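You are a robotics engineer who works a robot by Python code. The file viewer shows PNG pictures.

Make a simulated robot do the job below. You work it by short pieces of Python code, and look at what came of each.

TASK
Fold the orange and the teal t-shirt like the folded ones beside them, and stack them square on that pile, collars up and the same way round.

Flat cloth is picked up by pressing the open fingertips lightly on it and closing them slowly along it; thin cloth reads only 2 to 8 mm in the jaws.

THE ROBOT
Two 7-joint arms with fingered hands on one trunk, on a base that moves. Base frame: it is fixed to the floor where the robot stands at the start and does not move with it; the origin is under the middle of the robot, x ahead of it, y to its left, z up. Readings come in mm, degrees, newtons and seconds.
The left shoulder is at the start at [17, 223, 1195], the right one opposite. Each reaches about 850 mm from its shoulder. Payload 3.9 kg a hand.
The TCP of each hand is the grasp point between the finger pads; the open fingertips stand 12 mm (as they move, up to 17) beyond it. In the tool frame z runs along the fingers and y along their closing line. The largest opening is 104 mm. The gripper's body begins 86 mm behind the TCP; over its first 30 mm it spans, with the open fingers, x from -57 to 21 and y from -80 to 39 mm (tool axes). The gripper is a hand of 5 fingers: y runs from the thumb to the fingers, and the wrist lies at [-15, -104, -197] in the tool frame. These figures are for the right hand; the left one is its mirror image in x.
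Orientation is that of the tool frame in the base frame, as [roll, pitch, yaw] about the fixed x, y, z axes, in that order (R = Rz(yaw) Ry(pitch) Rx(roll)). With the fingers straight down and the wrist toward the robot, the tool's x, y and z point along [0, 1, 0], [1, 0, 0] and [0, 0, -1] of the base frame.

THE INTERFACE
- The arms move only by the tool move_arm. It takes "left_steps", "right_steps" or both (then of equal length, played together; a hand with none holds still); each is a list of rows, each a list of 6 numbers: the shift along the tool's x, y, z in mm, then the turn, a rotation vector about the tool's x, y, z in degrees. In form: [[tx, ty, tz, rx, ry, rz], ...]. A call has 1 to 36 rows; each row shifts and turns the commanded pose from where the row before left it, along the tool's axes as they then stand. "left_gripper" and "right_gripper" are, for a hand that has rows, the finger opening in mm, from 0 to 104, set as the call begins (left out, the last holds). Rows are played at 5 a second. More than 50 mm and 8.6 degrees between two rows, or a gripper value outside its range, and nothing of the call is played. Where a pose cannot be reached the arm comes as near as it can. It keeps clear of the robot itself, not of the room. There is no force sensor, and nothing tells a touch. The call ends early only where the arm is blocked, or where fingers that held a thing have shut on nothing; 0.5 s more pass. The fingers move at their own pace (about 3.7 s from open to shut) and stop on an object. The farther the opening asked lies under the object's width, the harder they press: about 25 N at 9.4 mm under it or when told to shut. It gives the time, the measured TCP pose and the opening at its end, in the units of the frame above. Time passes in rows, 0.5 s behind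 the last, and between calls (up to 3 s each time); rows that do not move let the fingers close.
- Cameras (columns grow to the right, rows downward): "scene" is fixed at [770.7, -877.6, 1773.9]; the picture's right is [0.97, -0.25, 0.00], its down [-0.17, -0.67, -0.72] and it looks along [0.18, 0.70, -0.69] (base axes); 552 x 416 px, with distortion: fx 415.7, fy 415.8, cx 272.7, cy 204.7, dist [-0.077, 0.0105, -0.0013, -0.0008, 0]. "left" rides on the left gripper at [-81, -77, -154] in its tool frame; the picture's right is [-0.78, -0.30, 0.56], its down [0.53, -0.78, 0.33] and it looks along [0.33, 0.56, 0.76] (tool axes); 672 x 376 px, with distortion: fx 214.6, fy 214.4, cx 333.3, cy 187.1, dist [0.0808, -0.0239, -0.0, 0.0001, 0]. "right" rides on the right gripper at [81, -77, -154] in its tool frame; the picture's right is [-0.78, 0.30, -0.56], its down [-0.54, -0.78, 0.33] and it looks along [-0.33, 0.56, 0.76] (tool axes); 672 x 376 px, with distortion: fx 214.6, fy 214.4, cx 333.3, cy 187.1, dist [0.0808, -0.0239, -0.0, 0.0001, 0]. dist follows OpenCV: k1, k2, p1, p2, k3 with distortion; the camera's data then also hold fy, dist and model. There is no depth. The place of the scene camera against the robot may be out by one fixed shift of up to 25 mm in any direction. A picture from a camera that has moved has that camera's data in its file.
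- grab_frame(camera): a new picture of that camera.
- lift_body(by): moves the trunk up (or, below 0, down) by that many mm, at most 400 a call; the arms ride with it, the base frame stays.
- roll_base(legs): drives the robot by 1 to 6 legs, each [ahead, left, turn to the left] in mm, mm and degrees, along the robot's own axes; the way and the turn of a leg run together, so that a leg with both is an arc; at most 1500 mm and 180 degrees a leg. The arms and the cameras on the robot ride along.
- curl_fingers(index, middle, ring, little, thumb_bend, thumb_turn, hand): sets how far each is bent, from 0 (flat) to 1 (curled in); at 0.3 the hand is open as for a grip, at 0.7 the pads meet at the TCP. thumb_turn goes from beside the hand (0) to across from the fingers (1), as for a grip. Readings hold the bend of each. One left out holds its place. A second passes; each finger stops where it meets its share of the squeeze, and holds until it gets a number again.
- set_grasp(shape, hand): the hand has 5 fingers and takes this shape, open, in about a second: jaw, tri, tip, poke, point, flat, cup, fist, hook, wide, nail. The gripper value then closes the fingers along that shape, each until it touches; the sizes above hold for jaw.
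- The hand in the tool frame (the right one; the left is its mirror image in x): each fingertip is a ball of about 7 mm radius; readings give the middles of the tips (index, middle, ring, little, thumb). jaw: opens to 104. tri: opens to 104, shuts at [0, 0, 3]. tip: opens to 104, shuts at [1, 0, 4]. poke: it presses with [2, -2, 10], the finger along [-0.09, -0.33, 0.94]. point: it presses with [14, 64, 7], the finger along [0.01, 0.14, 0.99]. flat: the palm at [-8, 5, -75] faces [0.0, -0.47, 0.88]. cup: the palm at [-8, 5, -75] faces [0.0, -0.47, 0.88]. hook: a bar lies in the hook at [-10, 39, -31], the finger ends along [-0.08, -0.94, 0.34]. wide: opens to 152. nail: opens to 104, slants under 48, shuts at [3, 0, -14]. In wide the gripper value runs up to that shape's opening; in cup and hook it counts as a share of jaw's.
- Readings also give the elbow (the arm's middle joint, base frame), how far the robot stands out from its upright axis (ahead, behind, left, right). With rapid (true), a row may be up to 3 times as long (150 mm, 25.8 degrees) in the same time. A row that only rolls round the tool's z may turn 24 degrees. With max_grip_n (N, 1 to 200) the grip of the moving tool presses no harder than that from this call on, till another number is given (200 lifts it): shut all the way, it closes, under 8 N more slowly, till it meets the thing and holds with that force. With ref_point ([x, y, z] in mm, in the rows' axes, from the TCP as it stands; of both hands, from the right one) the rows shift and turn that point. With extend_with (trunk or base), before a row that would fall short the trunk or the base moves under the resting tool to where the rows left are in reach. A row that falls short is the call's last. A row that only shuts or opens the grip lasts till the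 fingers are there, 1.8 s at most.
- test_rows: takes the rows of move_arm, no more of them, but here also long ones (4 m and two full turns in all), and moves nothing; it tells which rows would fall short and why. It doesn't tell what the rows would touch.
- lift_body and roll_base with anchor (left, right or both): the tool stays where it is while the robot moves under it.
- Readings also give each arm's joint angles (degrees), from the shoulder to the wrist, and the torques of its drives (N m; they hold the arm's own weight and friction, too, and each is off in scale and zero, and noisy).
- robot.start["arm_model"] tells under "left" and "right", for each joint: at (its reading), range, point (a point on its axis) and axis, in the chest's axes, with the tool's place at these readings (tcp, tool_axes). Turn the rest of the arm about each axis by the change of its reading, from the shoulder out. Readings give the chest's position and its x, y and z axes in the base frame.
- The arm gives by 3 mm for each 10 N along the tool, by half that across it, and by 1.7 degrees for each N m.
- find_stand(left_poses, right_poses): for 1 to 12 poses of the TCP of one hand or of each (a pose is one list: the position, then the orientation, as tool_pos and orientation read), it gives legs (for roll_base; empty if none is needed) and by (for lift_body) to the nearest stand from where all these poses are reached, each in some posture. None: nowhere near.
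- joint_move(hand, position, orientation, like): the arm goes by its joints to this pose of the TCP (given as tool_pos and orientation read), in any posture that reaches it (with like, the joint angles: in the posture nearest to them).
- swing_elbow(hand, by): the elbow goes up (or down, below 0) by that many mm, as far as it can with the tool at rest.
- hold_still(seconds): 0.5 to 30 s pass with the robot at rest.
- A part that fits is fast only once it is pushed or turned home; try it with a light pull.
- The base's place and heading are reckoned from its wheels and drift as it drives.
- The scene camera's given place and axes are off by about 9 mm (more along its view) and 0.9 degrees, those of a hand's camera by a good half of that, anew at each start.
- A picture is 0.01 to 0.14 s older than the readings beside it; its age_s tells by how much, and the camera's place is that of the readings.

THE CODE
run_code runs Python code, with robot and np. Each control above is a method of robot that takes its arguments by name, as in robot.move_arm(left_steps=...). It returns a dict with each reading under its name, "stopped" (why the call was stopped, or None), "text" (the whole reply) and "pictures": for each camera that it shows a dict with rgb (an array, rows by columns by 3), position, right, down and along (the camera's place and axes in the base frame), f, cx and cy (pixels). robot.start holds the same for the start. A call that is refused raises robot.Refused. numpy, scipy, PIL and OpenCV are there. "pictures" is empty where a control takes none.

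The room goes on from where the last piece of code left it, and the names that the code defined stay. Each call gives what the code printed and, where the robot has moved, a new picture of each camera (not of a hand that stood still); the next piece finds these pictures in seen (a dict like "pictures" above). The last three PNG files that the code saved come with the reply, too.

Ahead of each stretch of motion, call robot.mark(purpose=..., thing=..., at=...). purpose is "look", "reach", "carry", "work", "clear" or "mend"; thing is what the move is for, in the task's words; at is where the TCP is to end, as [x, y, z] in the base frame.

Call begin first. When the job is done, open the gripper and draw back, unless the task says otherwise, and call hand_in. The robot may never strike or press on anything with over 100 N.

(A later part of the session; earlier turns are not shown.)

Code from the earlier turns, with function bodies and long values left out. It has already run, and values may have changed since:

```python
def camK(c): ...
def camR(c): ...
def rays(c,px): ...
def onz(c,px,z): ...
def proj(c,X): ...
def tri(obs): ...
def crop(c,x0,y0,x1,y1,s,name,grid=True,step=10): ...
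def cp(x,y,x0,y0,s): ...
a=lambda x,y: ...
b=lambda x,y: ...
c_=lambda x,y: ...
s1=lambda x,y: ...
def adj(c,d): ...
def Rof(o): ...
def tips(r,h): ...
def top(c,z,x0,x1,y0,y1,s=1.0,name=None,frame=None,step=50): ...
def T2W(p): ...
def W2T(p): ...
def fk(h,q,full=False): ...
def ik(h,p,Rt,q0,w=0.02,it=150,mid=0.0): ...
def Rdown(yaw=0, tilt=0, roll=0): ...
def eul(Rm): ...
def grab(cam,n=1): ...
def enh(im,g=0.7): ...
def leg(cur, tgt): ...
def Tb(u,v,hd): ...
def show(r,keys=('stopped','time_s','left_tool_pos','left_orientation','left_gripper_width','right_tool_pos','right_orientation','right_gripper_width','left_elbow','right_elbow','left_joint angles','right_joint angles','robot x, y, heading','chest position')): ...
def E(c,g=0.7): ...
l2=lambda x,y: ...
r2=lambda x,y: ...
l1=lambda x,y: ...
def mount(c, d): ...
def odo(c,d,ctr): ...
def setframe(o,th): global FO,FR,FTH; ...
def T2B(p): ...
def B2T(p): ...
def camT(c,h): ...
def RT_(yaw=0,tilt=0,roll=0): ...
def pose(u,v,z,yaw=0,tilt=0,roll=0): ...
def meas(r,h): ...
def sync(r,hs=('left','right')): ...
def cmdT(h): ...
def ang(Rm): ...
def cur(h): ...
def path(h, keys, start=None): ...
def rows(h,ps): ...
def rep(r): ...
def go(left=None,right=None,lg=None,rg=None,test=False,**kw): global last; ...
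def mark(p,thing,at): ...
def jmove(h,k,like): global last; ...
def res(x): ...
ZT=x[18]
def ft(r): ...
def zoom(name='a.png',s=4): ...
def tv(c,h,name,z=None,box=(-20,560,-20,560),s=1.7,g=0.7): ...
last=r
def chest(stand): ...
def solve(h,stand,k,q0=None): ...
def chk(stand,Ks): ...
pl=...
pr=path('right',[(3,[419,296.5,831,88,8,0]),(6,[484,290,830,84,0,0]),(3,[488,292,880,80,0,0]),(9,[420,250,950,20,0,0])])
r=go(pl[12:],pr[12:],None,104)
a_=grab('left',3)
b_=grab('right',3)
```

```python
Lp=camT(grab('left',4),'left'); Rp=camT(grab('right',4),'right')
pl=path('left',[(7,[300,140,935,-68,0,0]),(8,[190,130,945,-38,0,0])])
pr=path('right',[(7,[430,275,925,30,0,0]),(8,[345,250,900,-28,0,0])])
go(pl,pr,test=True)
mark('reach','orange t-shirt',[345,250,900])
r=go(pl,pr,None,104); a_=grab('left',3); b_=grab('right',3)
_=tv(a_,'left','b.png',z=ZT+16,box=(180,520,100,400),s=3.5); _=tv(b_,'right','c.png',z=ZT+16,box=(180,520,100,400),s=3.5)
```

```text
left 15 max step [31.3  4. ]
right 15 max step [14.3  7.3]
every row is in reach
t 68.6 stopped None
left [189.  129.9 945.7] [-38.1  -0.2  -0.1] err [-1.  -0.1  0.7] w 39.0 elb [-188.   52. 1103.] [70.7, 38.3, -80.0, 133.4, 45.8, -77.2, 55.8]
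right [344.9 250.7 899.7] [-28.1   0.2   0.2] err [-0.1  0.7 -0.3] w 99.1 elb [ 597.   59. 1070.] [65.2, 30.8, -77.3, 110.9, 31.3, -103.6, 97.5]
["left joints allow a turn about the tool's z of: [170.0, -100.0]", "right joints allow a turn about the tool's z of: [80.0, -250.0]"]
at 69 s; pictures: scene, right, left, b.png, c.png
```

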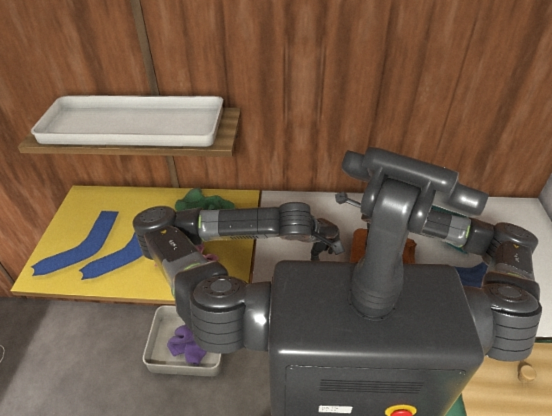

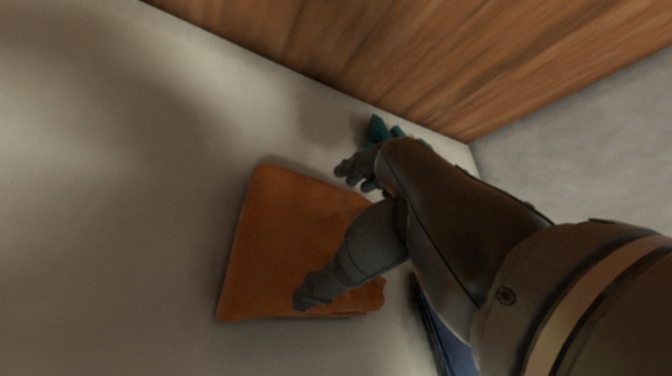

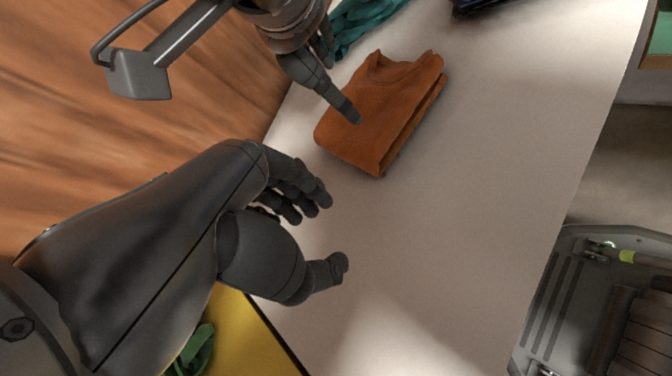

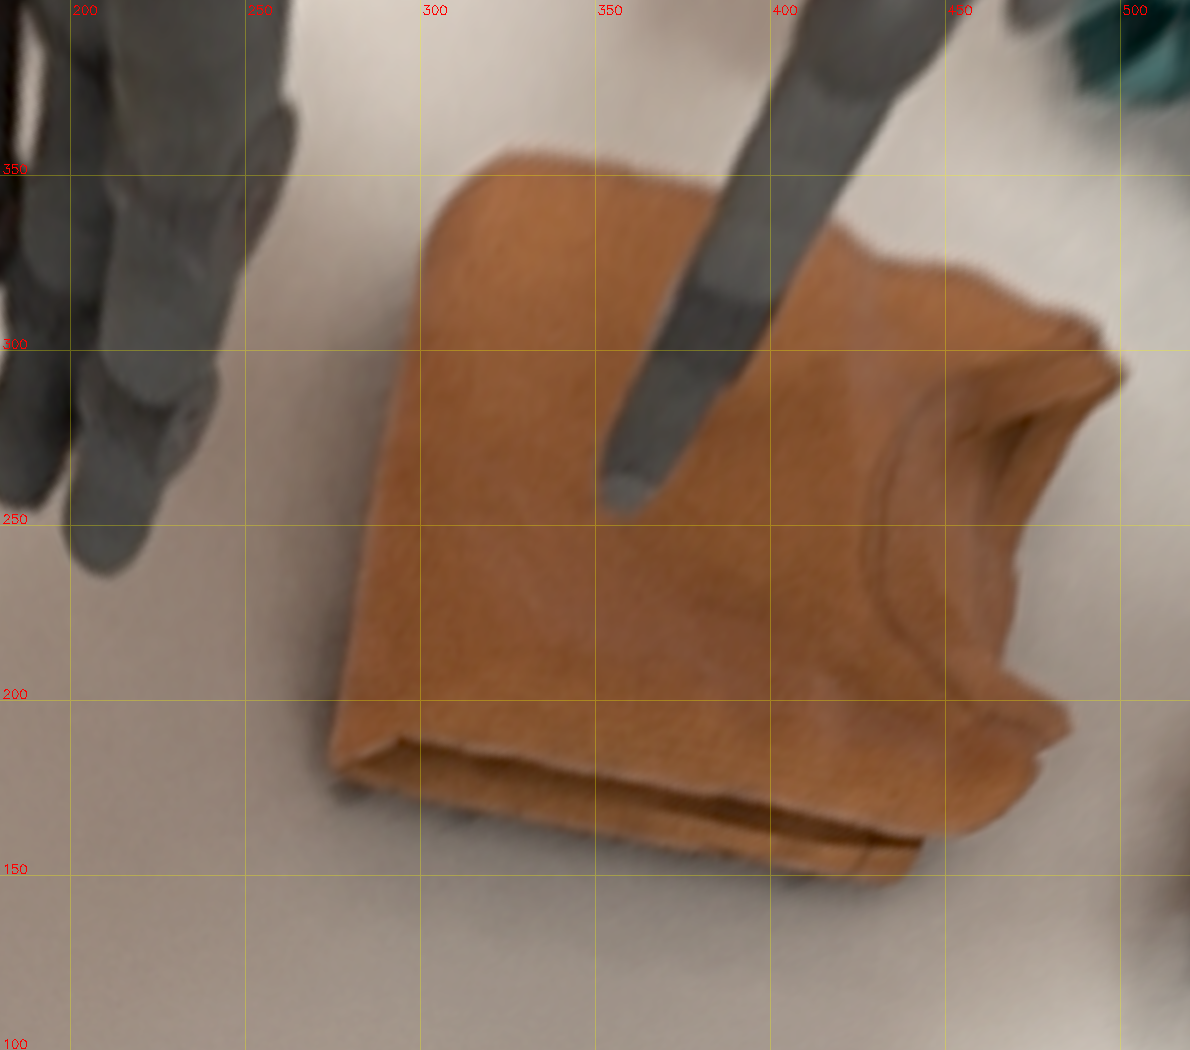

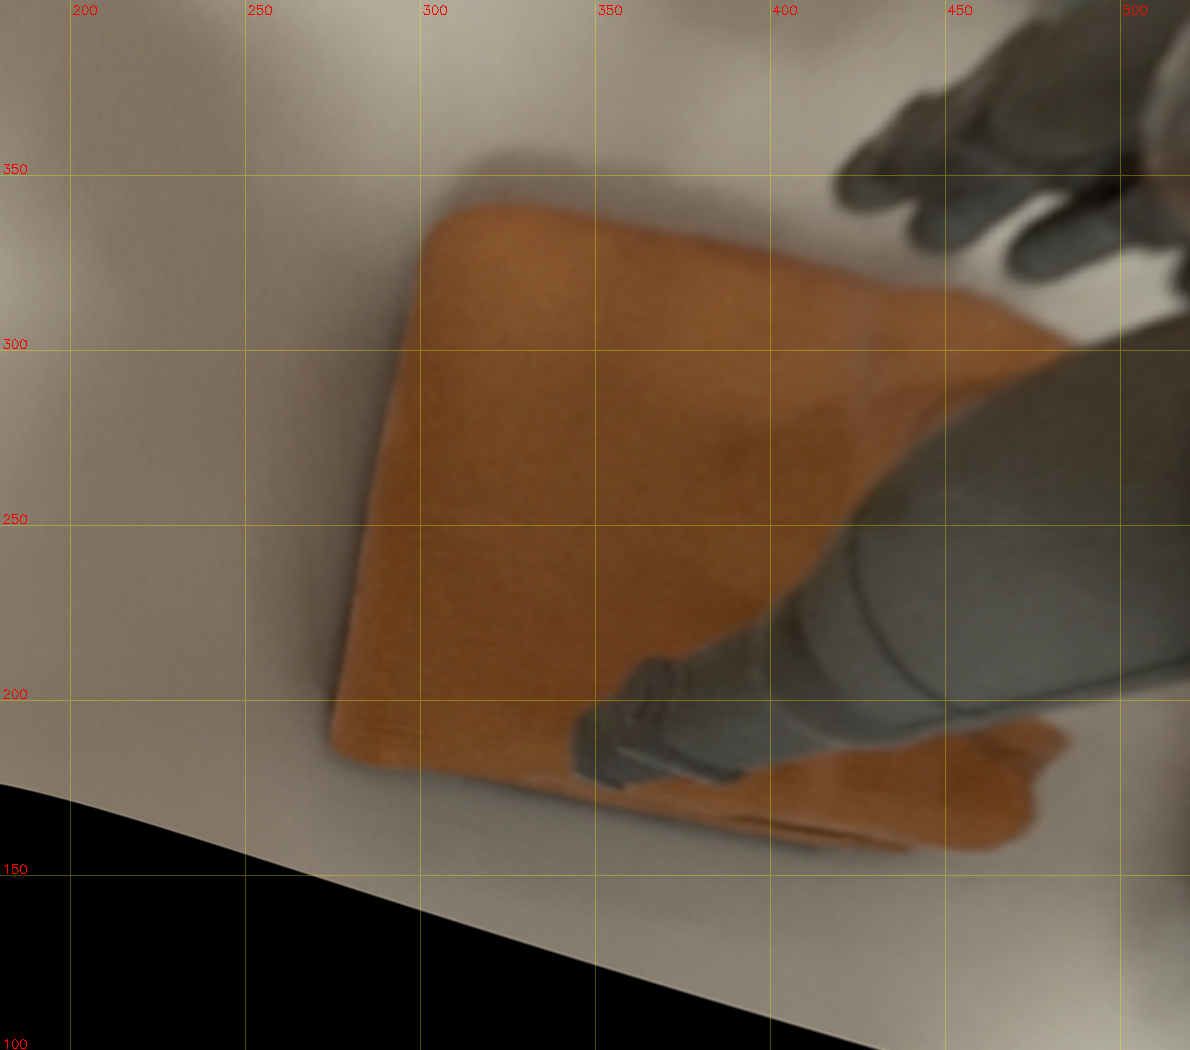

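```python
Lq=camT(a_,'left'); Rq=camT(b_,'right')
def unv(c,px,py,z,box,s): return proj(c,[box[0]+px/s,box[3]-py/s,z])[0]
bx=(180,520,100,400)
for n,pl_,pr_ in [('neck near',(1070,722),(1068,740)),('hem near',(900,884),(910,851)),('fold near',(332,758),(331,742)),('shoulder near',(1038,772),(1035,790)),('far top',(510,150),(500,204))]:
    X,e=tri([(Lq,unv(Lq,*pl_,ZT+16,bx,3.5)),(Rq,unv(Rq,*pr_,ZT+16,bx,3.5))]); print(n,np.round(X),e)
crop(E(Lp,.6),240,0,480,220,6,'a.png'); crop(E(Lq,.55),290,20,480,200,7,'b.png'); crop(E(Rp,.6),0,220,200,376,6,'c.png')
```

```text
neck near [478. 189. 823.] [0.2, 0.2]
hem near [450. 154. 803.] [1.1, 1.1]
fold near [276. 187. 810.] [0.5, 0.5]
shoulder near [469. 175. 823.] [0.3, 0.3]
far top [316. 330. 838.] [0.4, 0.4]
at 69 s; pictures: a.png, b.png, c.png
```

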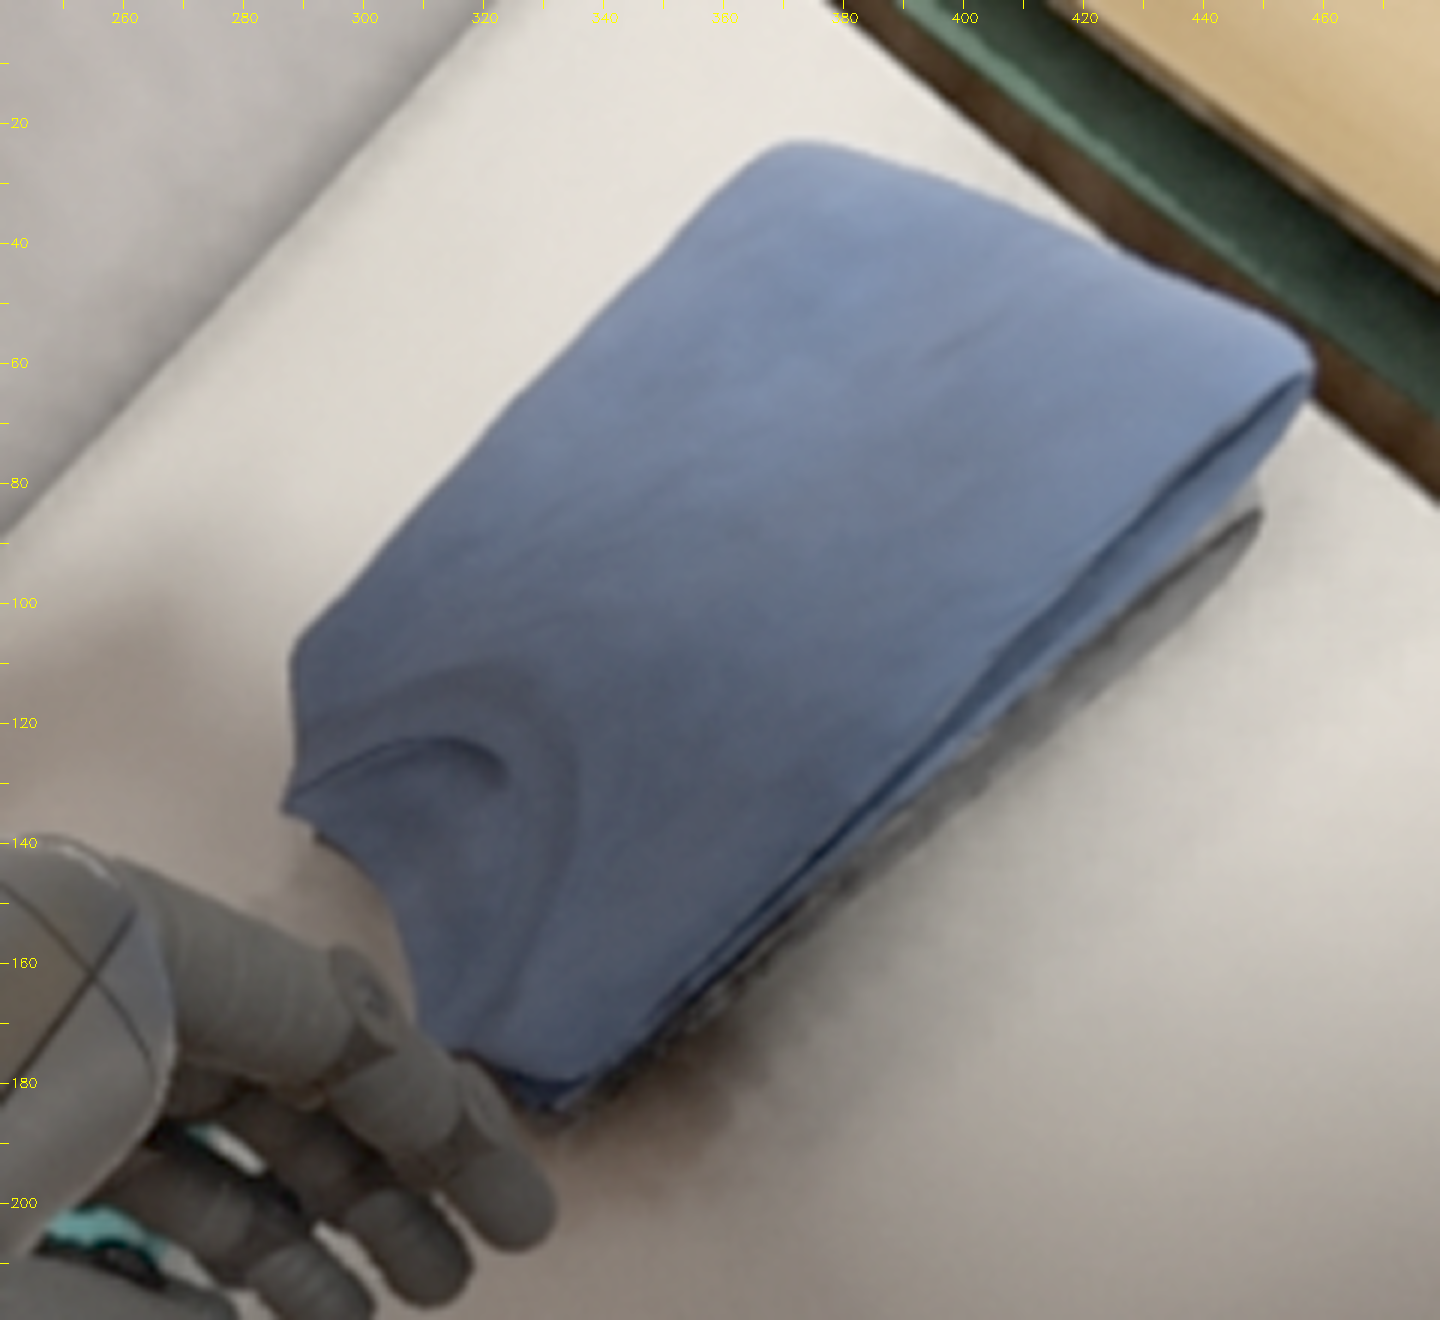

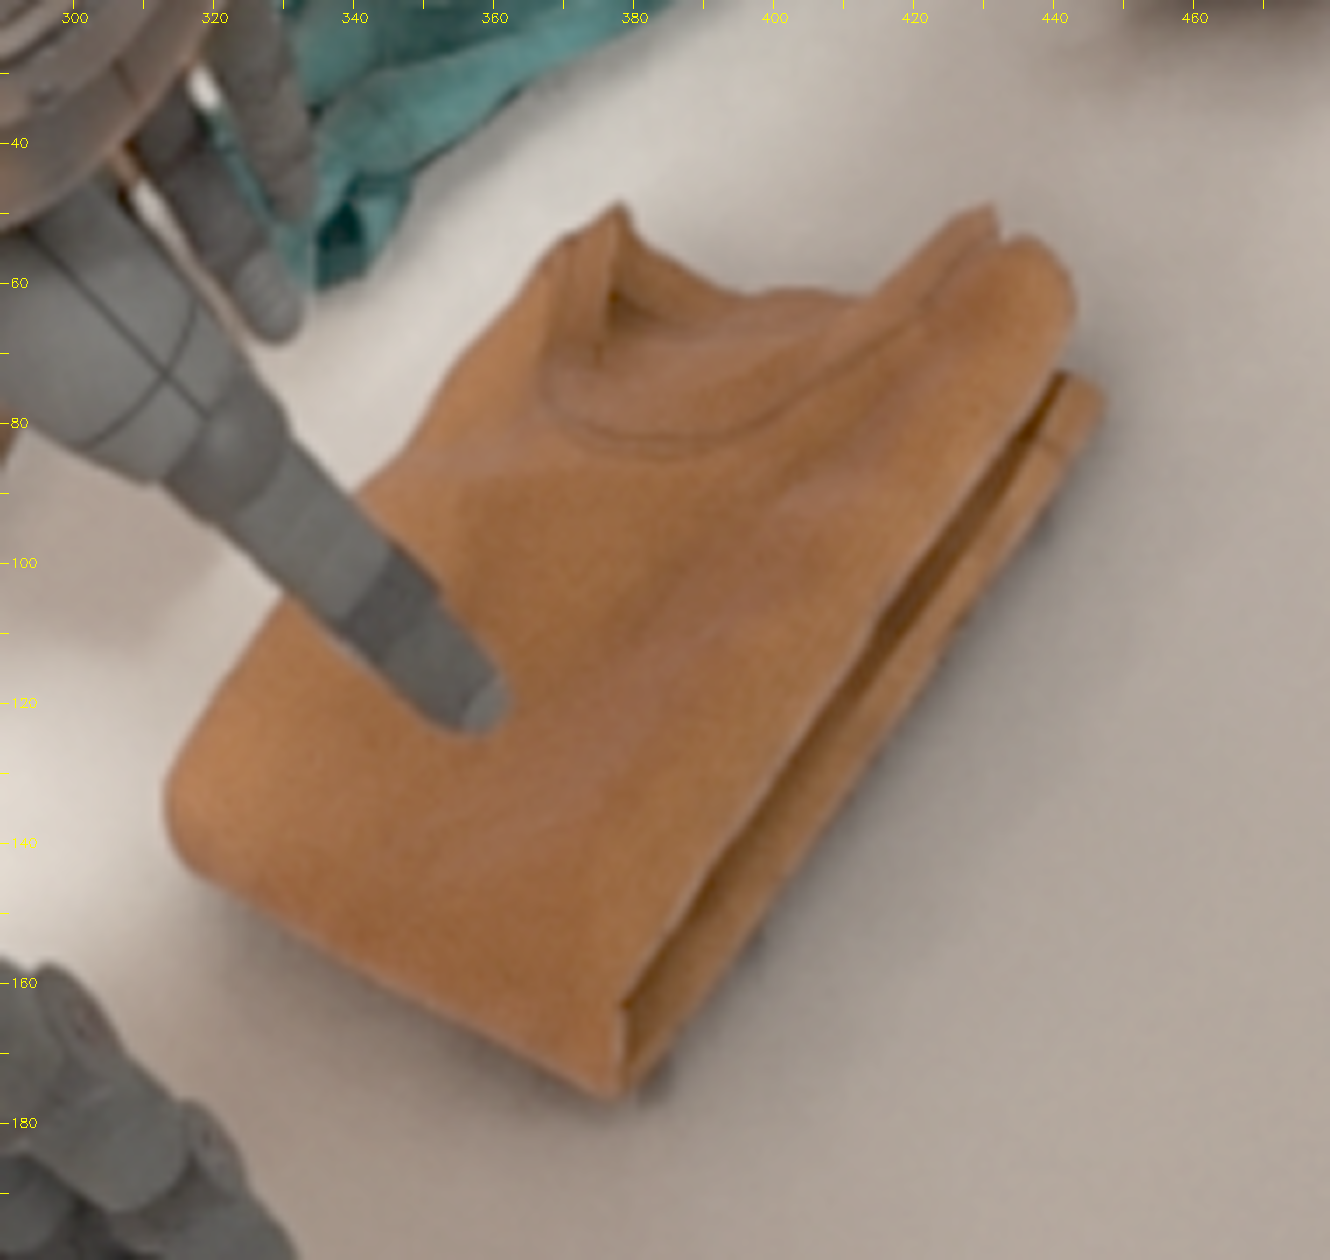

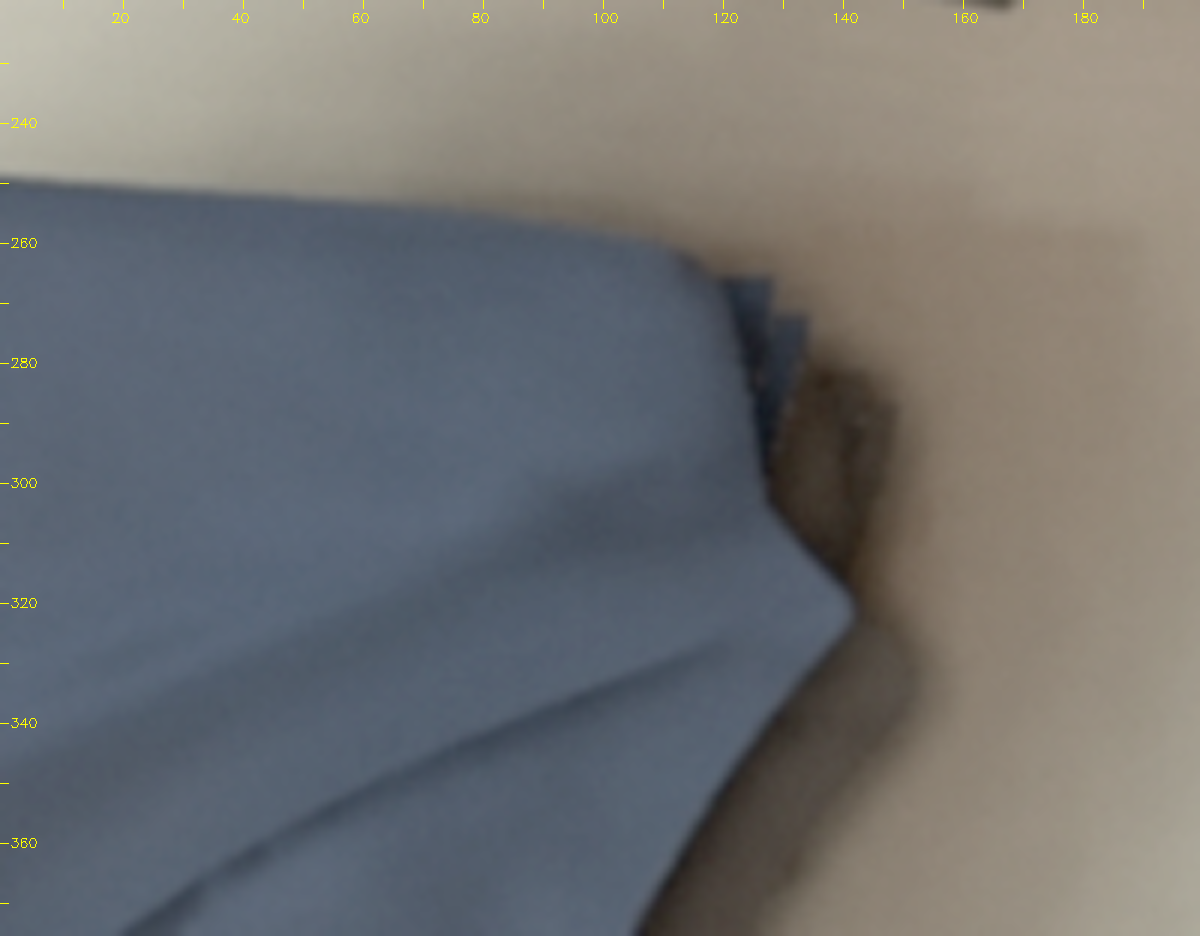

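```python
pr=path('right',[(4,[366,251,840,-28,0,0]),(4,[366,251,817,-28,0,0])])
mark('reach','orange t-shirt',[366,251,817])
r=go(None,pr); ft(r)
a_=grab('left',3); crop(E(a_,.55),290,20,480,200,6,'b.png')
```

```text
t 70.7 stopped None
left [188.8 129.  945.4] [-38.1  -0.2  -0.1] err [-1.2 -1.   0.4] w 39.0 elb [-188.   52. 1102.] [70.6, 38.3, -80.0, 133.4, 45.9, -77.2, 55.8]
right [365.8 251.1 819.3] [-28.1   0.8   0.2] err [-0.2  0.1  2.3] w 97.0 elb [ 609.   35. 1041.] [58.2, 33.2, -82.1, 105.8, 23.2, -93.2, 99.3]
["right joints allow a turn about the tool's z of: [90.0, -80.0]"]
left [[-5.7, 26.0, 3.6], [11.6, 26.1, 4.1], [29.2, 25.8, 0.3], [42.4, 28.4, -11.5], [0.2, -26.8, 3.4]] [0.55, 0.55, 0.56, 0.55, 0.54, 1.0] [12.53, 0.44, 6.92, 2.08, -0.5, 0.47, -0.07]
right [[6.1, 57.7, 3.2], [-10.8, 60.0, 2.3], [-28.1, 60.0, 0.6], [-42.6, 54.8, -16.8], [-0.2, -60.7, 1.6]] [0.3, 0.3, 0.3, 0.33, 0.35, 0.98] [10.63, 1.39, 3.57, 2.25, -0.21, 0.05, 0.08]
at 72 s; pictures: scene, right, b.png
```

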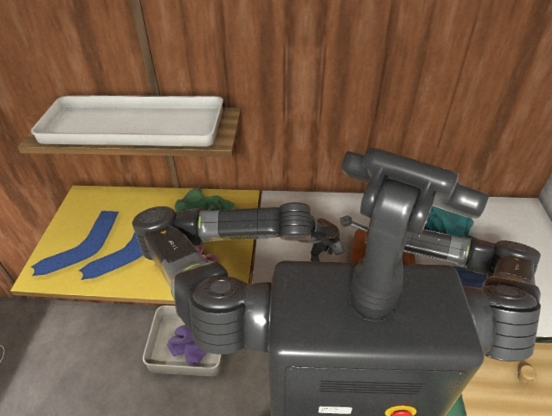

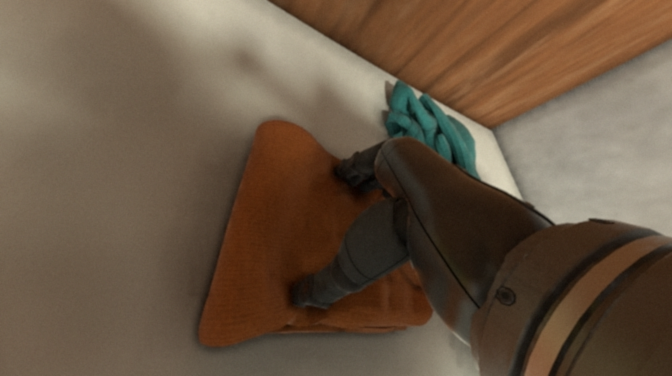

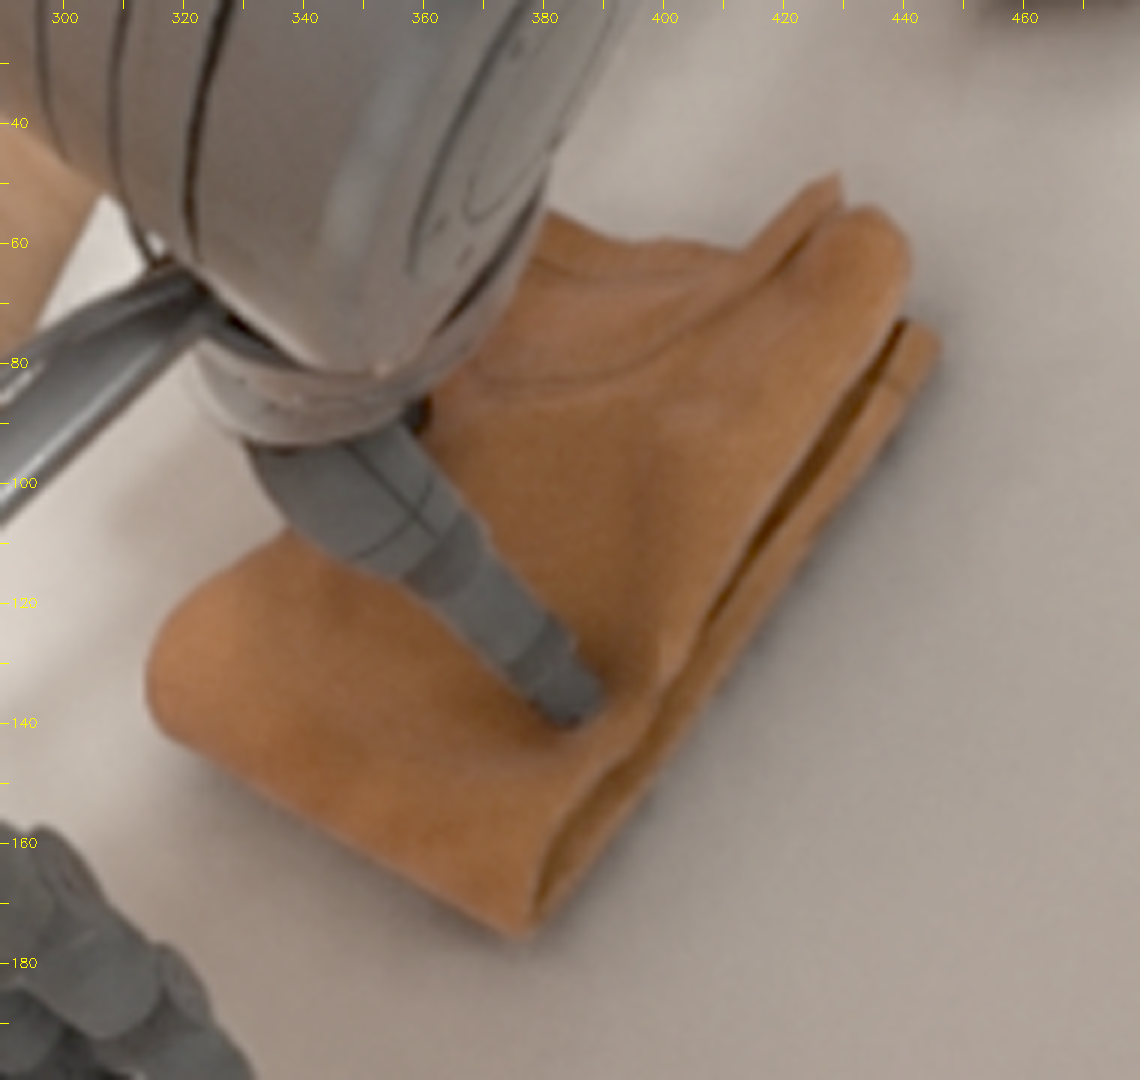

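```python
pr=path('right',[(18,[366,256,817.5,80,0,0])])
go(None,pr,test=True)
mark('work','orange t-shirt',[366,256,818])
r=go(None,pr[:8]); a_=grab('left',3); b_=grab('right',3); crop(E(a_,.55),280,20,480,200,6,'b.png')
```

```text
right 18 max step [0.3 6. ]
every row is in reach
t 76.3 stopped None
left [189.4 129.1 945.5] [-38.1  -0.2  -0.1] err [-0.6 -0.9  0.5] w 39.0 elb [-188.   52. 1102.] [70.7, 38.3, -79.9, 133.4, 46.0, -77.3, 55.8]
right [367.  254.6 819.9] [19.4  0.9 -0.2] err [1.  1.3 2.7] w 91.5 elb [ 671.    7. 1082.] [63.3, 46.6, -87.6, 107.8, 34.1, -54.1, 56.6]
["right joints allow a turn about the tool's z of: [140.0, -30.0]"]
at 79 s; pictures: scene, right, b.png
```

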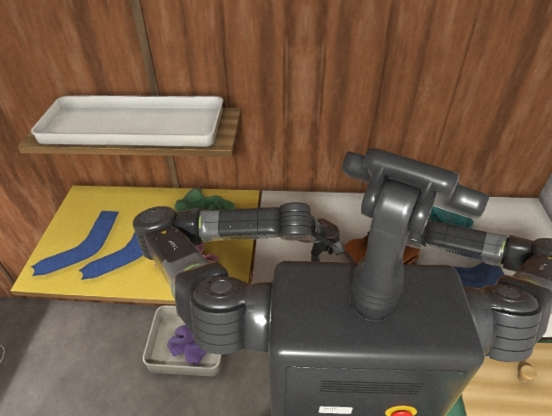

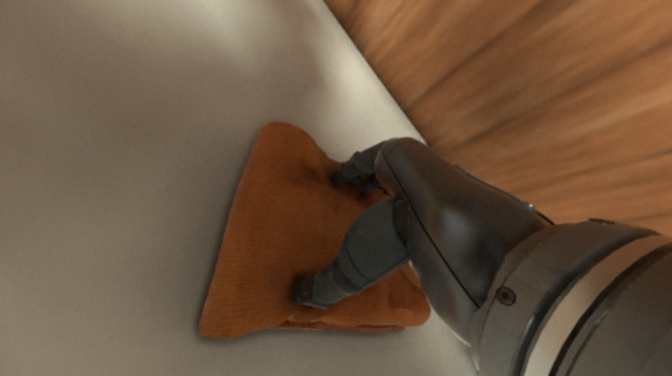

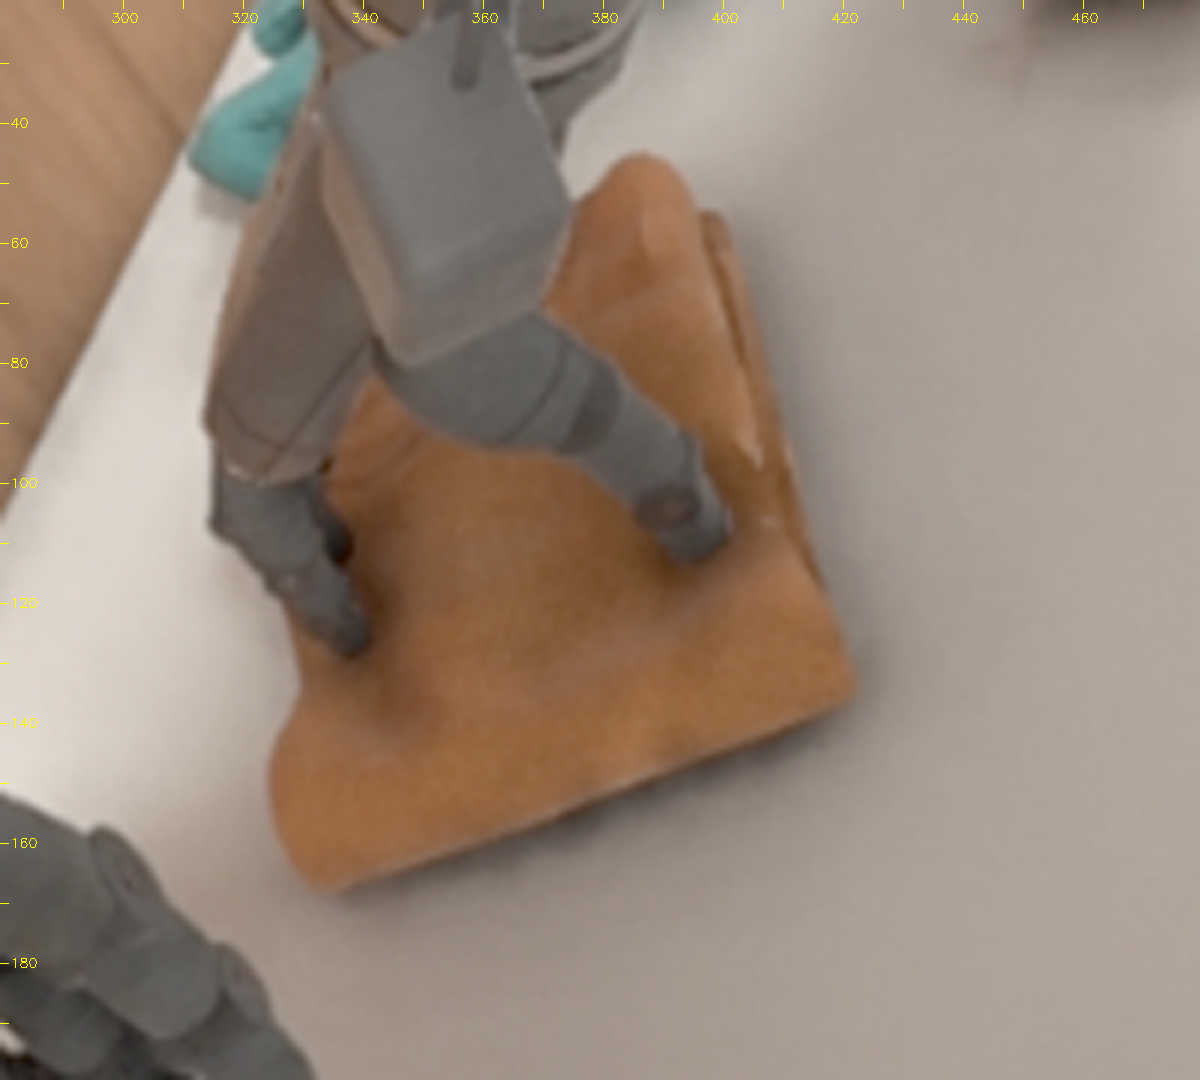

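```python
pr=path('right',[(10,[366,256,817.5,80,0,0])])
a,_=rows('right',pr); t=robot.test_rows(right_steps=a)['text']; print(t)
if t.startswith('every row'):
    r=go(None,pr); a_=grab('left',3); b_=grab('right',3); crop(E(a_,.55),280,20,480,200,6,'b.png')
    _=tv(a_,'left','c.png',z=ZT+18,box=(220,520,100,420),s=3)
```

```text
every row is in reach
right fingertips at the last pose, as now bent (base frame): [[1247.0, -186.0, 811.0], [1247.0, -167.0, 813.0], [1255.0, -151.0, 817.0], [1265.0, -140.0, 836.0], [1340.0, -234.0, 815.0]]
t 84.4 stopped None
left [189.3 129.6 945.3] [-38.1  -0.2  -0.1] err [-0.7 -0.4  0.3] w 39.0 elb [-188.   52. 1103.] [70.6, 38.3, -80.0, 133.4, 45.8, -77.2, 55.8]
right [365.2 257.5 819.8] [79.3  0.7 -0.2] err [-0.8  1.5  2.3] w 90.2 elb [ 659.   30. 1109.] [71.5, 43.8, -92.2, 85.7, 106.2, -44.9, -51.5]
["right joints allow a turn about the tool's z of: [20.0, -130.0]"]
at 87 s; pictures: scene, right, b.png, c.png
```

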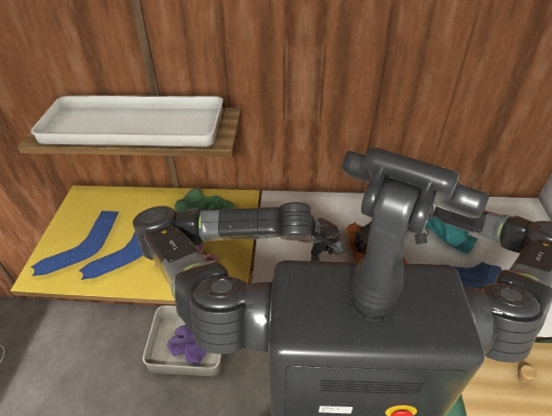

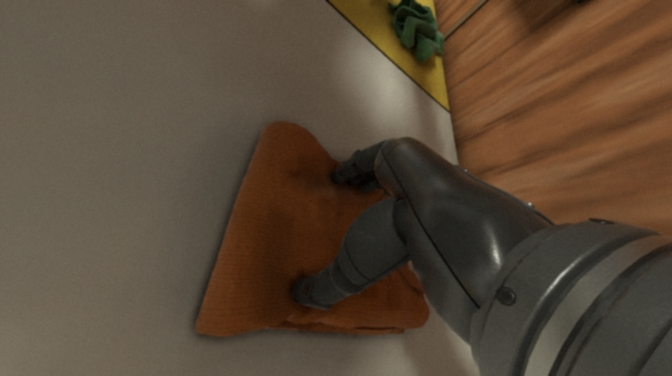

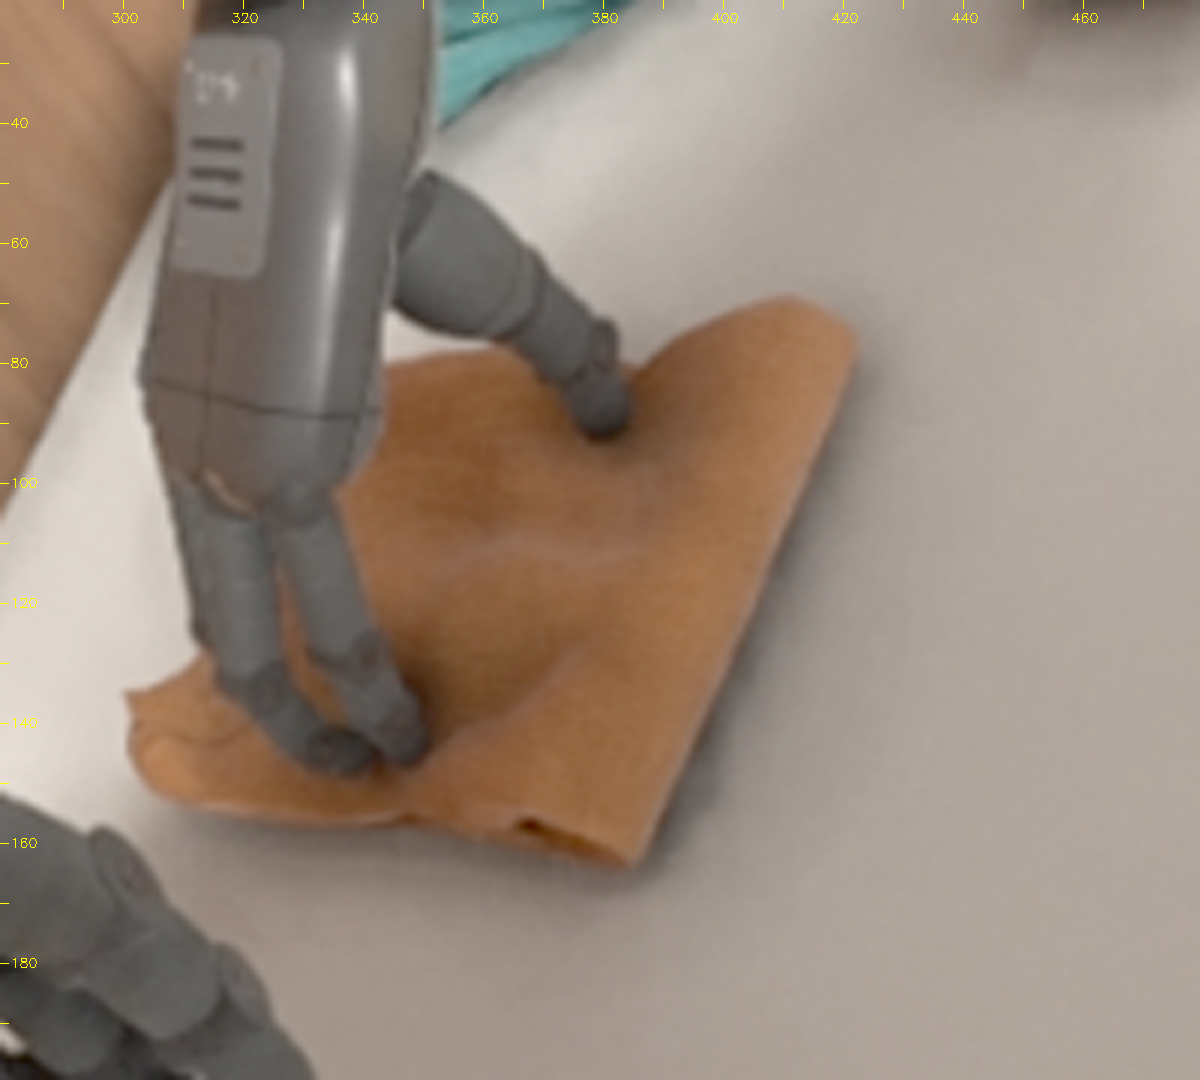

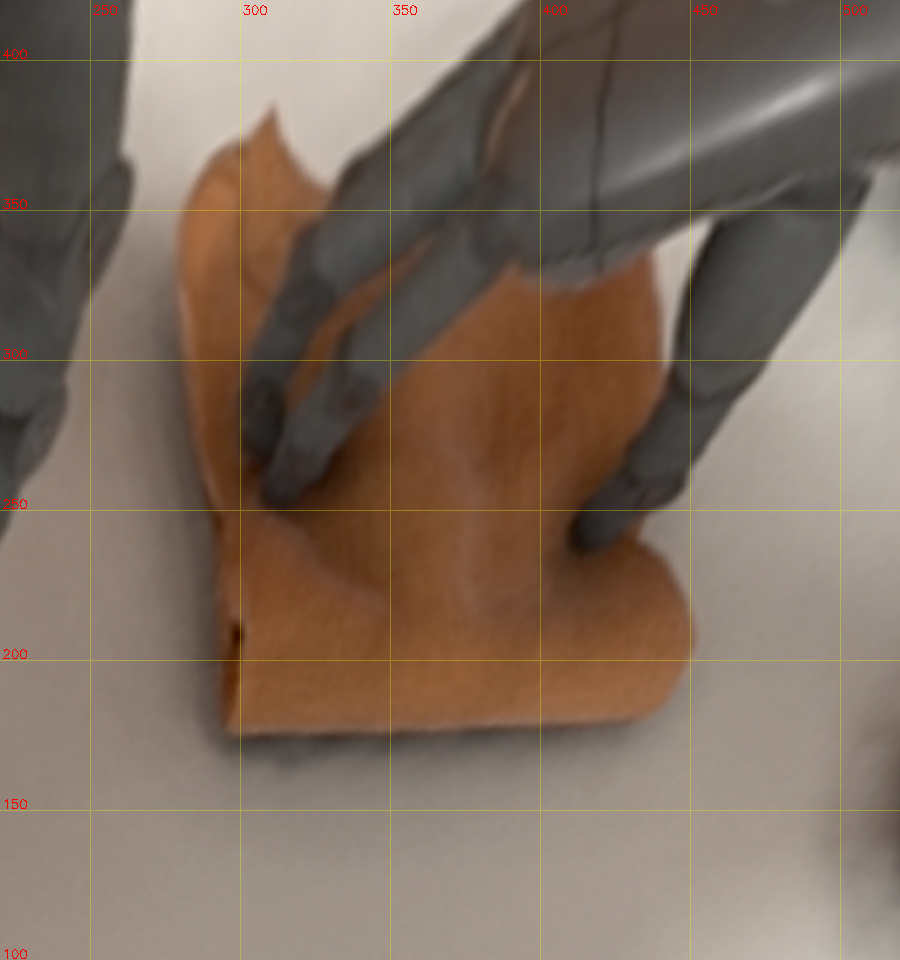

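```python
sync(last,['left'])
pl=path('left',[(3,[205,132,938,-38,3,0]),(12,[300,163,875,-38,25,0])])
pr=path('right',[(3,[370,252,865,78,0,0]),(12,[434,168,875,34,25,0])])
go(pl,pr,test=True)
mark('reach','orange t-shirt',[434,168,875])
r=go(pl,pr,32,32); a_=grab('left',3); b_=grab('right',3)
bx=(240,520,130,420)
_=tv(a_,'left','b.png',z=ZT+18,box=bx,s=3.5,g=.6); _=tv(b_,'right','c.png',z=ZT+18,box=bx,s=3.5,g=.6)
```

```text
left 15 max step [12.9  2.4]
right 15 max step [20.3  6.9]
every row is in reach
t 93.9 stopped None
left [300.1 162.1 875.4] [-38.1  24.9   0.2] err [ 0.1 -0.9  0.4] w 31.9 elb [-126.   31. 1002.] [51.6, 25.9, -88.4, 120.7, -4.0, -61.9, 67.7]
right [433.4 167.6 873. ] [34.  24.9  0.1] err [-0.6 -0.4 -2. ] w 31.5 elb [ 759. -156. 1116.] [28.1, 76.6, -62.7, 127.7, -0.9, -19.6, 65.9]
["left joints allow a turn about the tool's z of: [160.0, -80.0]", "right joints allow a turn about the tool's z of: [100.0, -10.0]"]
at 94 s; pictures: scene, right, left, b.png, c.png
```

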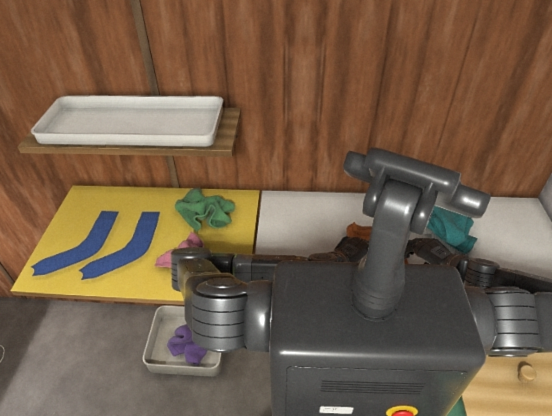

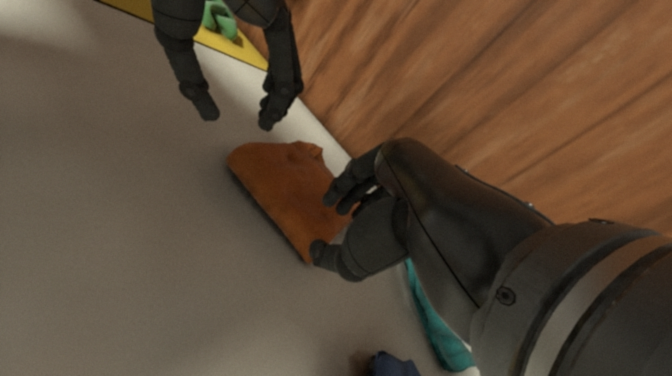

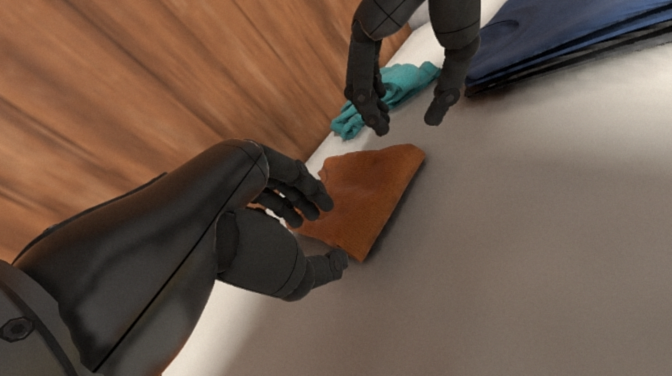

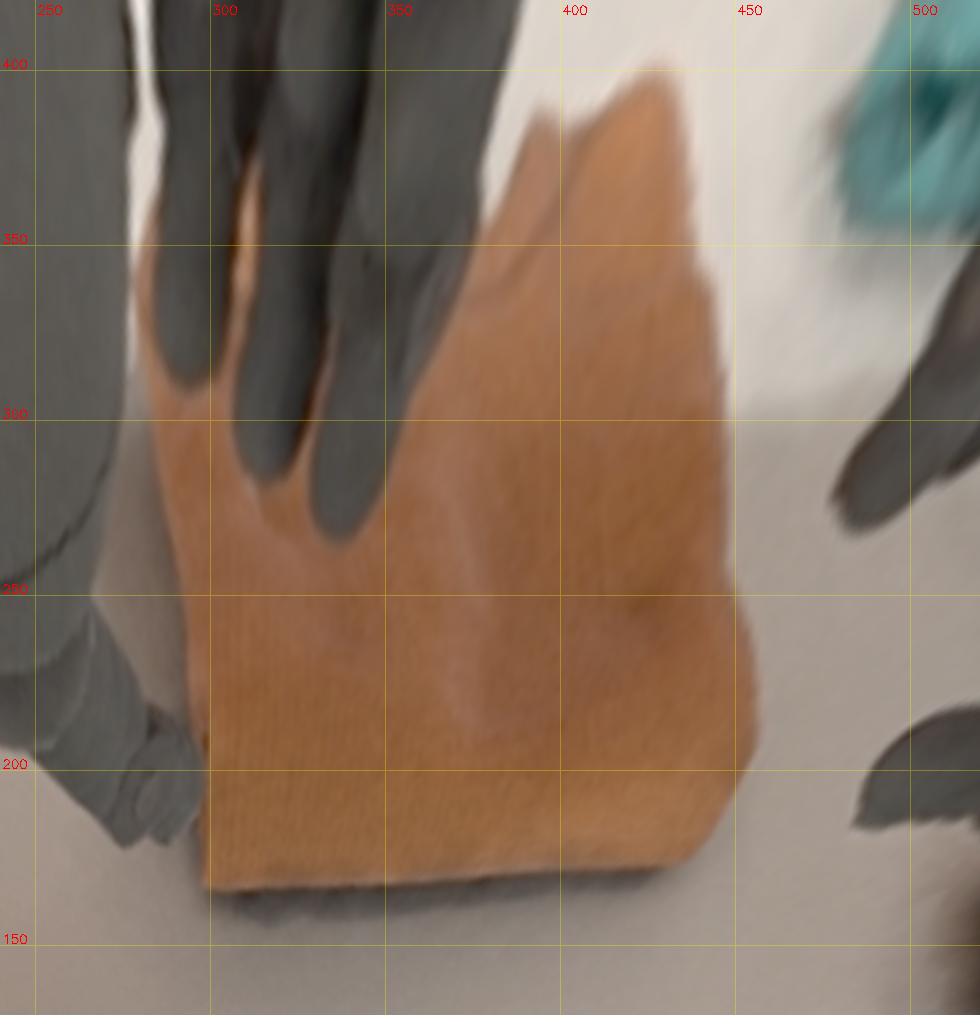

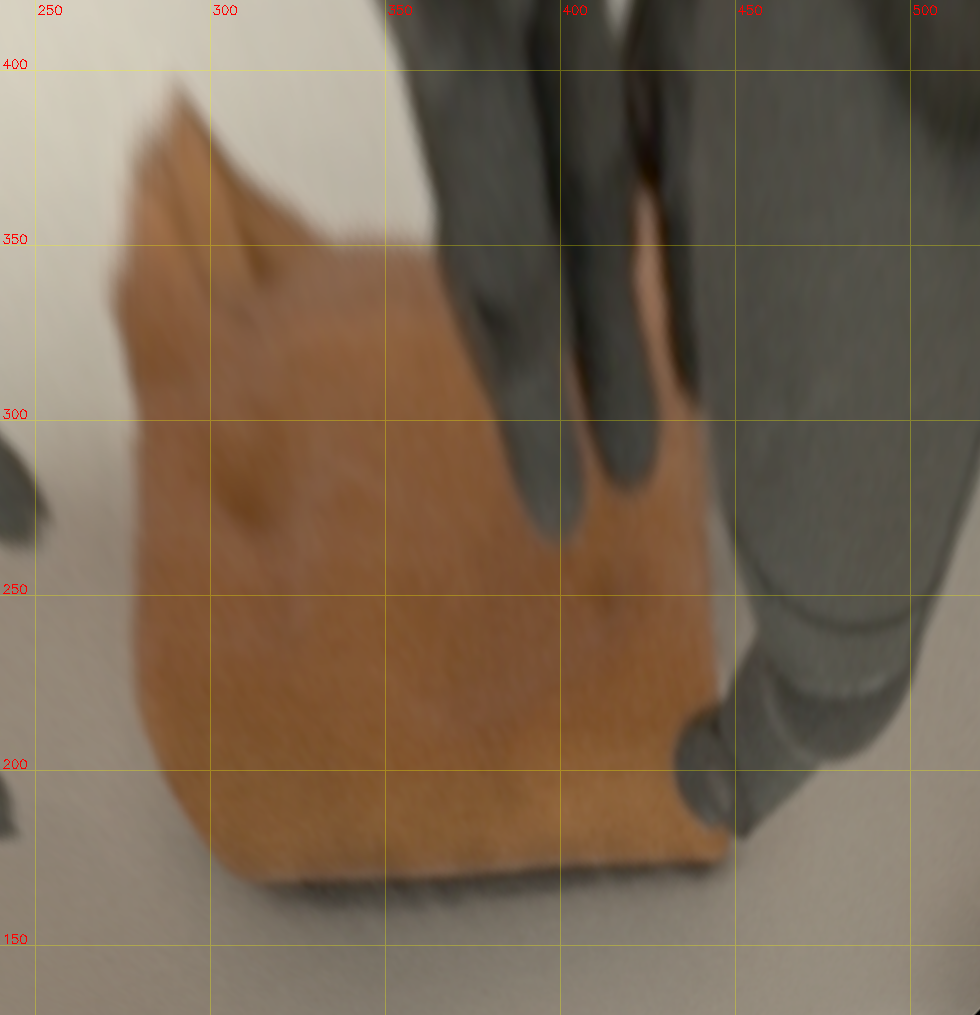

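```python
pl=path('left',[(4,[315,178,838,-38,25,0]),(3,[318,181.5,822,-38,25,0])])
pr=path('right',[(4,[427,187,838,32,25,0]),(3,[425,190,822,32,25,0])])
go(pl,pr,test=True)
mark('reach','orange t-shirt',[425,190,822])
r=go(pl,pr); ft(r); _=zoom()
```

```text
left 7 max step [13.1  0. ]
right 7 max step [13.   0.8]
every row is in reach
t 96.5 stopped None
left [318.5 181.2 822.5] [-38.1  24.9   0.2] err [ 0.5 -0.3  0.5] w 31.9 elb [-105.   25.  981.] [48.0, 22.2, -89.6, 109.1, -9.3, -54.2, 69.9]
right [425.1 190.  821.9] [31.9 25.   0.3] err [ 0.1  0.  -0.1] w 31.5 elb [ 741. -142. 1067.] [23.9, 67.4, -61.2, 118.7, -6.8, -19.8, 66.7]
["left joints allow a turn about the tool's z of: [170.0, -80.0]", "right joints allow a turn about the tool's z of: [140.0, -280.0]"]
left [[-6.0, 23.4, 3.4], [11.0, 22.6, 4.4], [27.4, 24.1, 0.0], [43.3, 26.0, -12.1], [0.0, -24.0, 3.2]] [0.58, 0.58, 0.58, 0.58, 0.58, 1.0] [11.93, -0.45, 6.1, 4.43, -0.55, 0.3, -0.09]
right [[6.1, 22.6, 3.4], [-10.3, 23.4, 3.9], [-28.1, 24.0, -0.1], [-41.6, 25.9, -12.1], [-0.9, -22.6, 2.3]] [0.58, 0.58, 0.58, 0.58, 0.58, 1.0] [5.08, 8.6, 4.03, 3.43, -0.24, 0.32, 0.03]
at 97 s; pictures: scene, right, left, a.png
```

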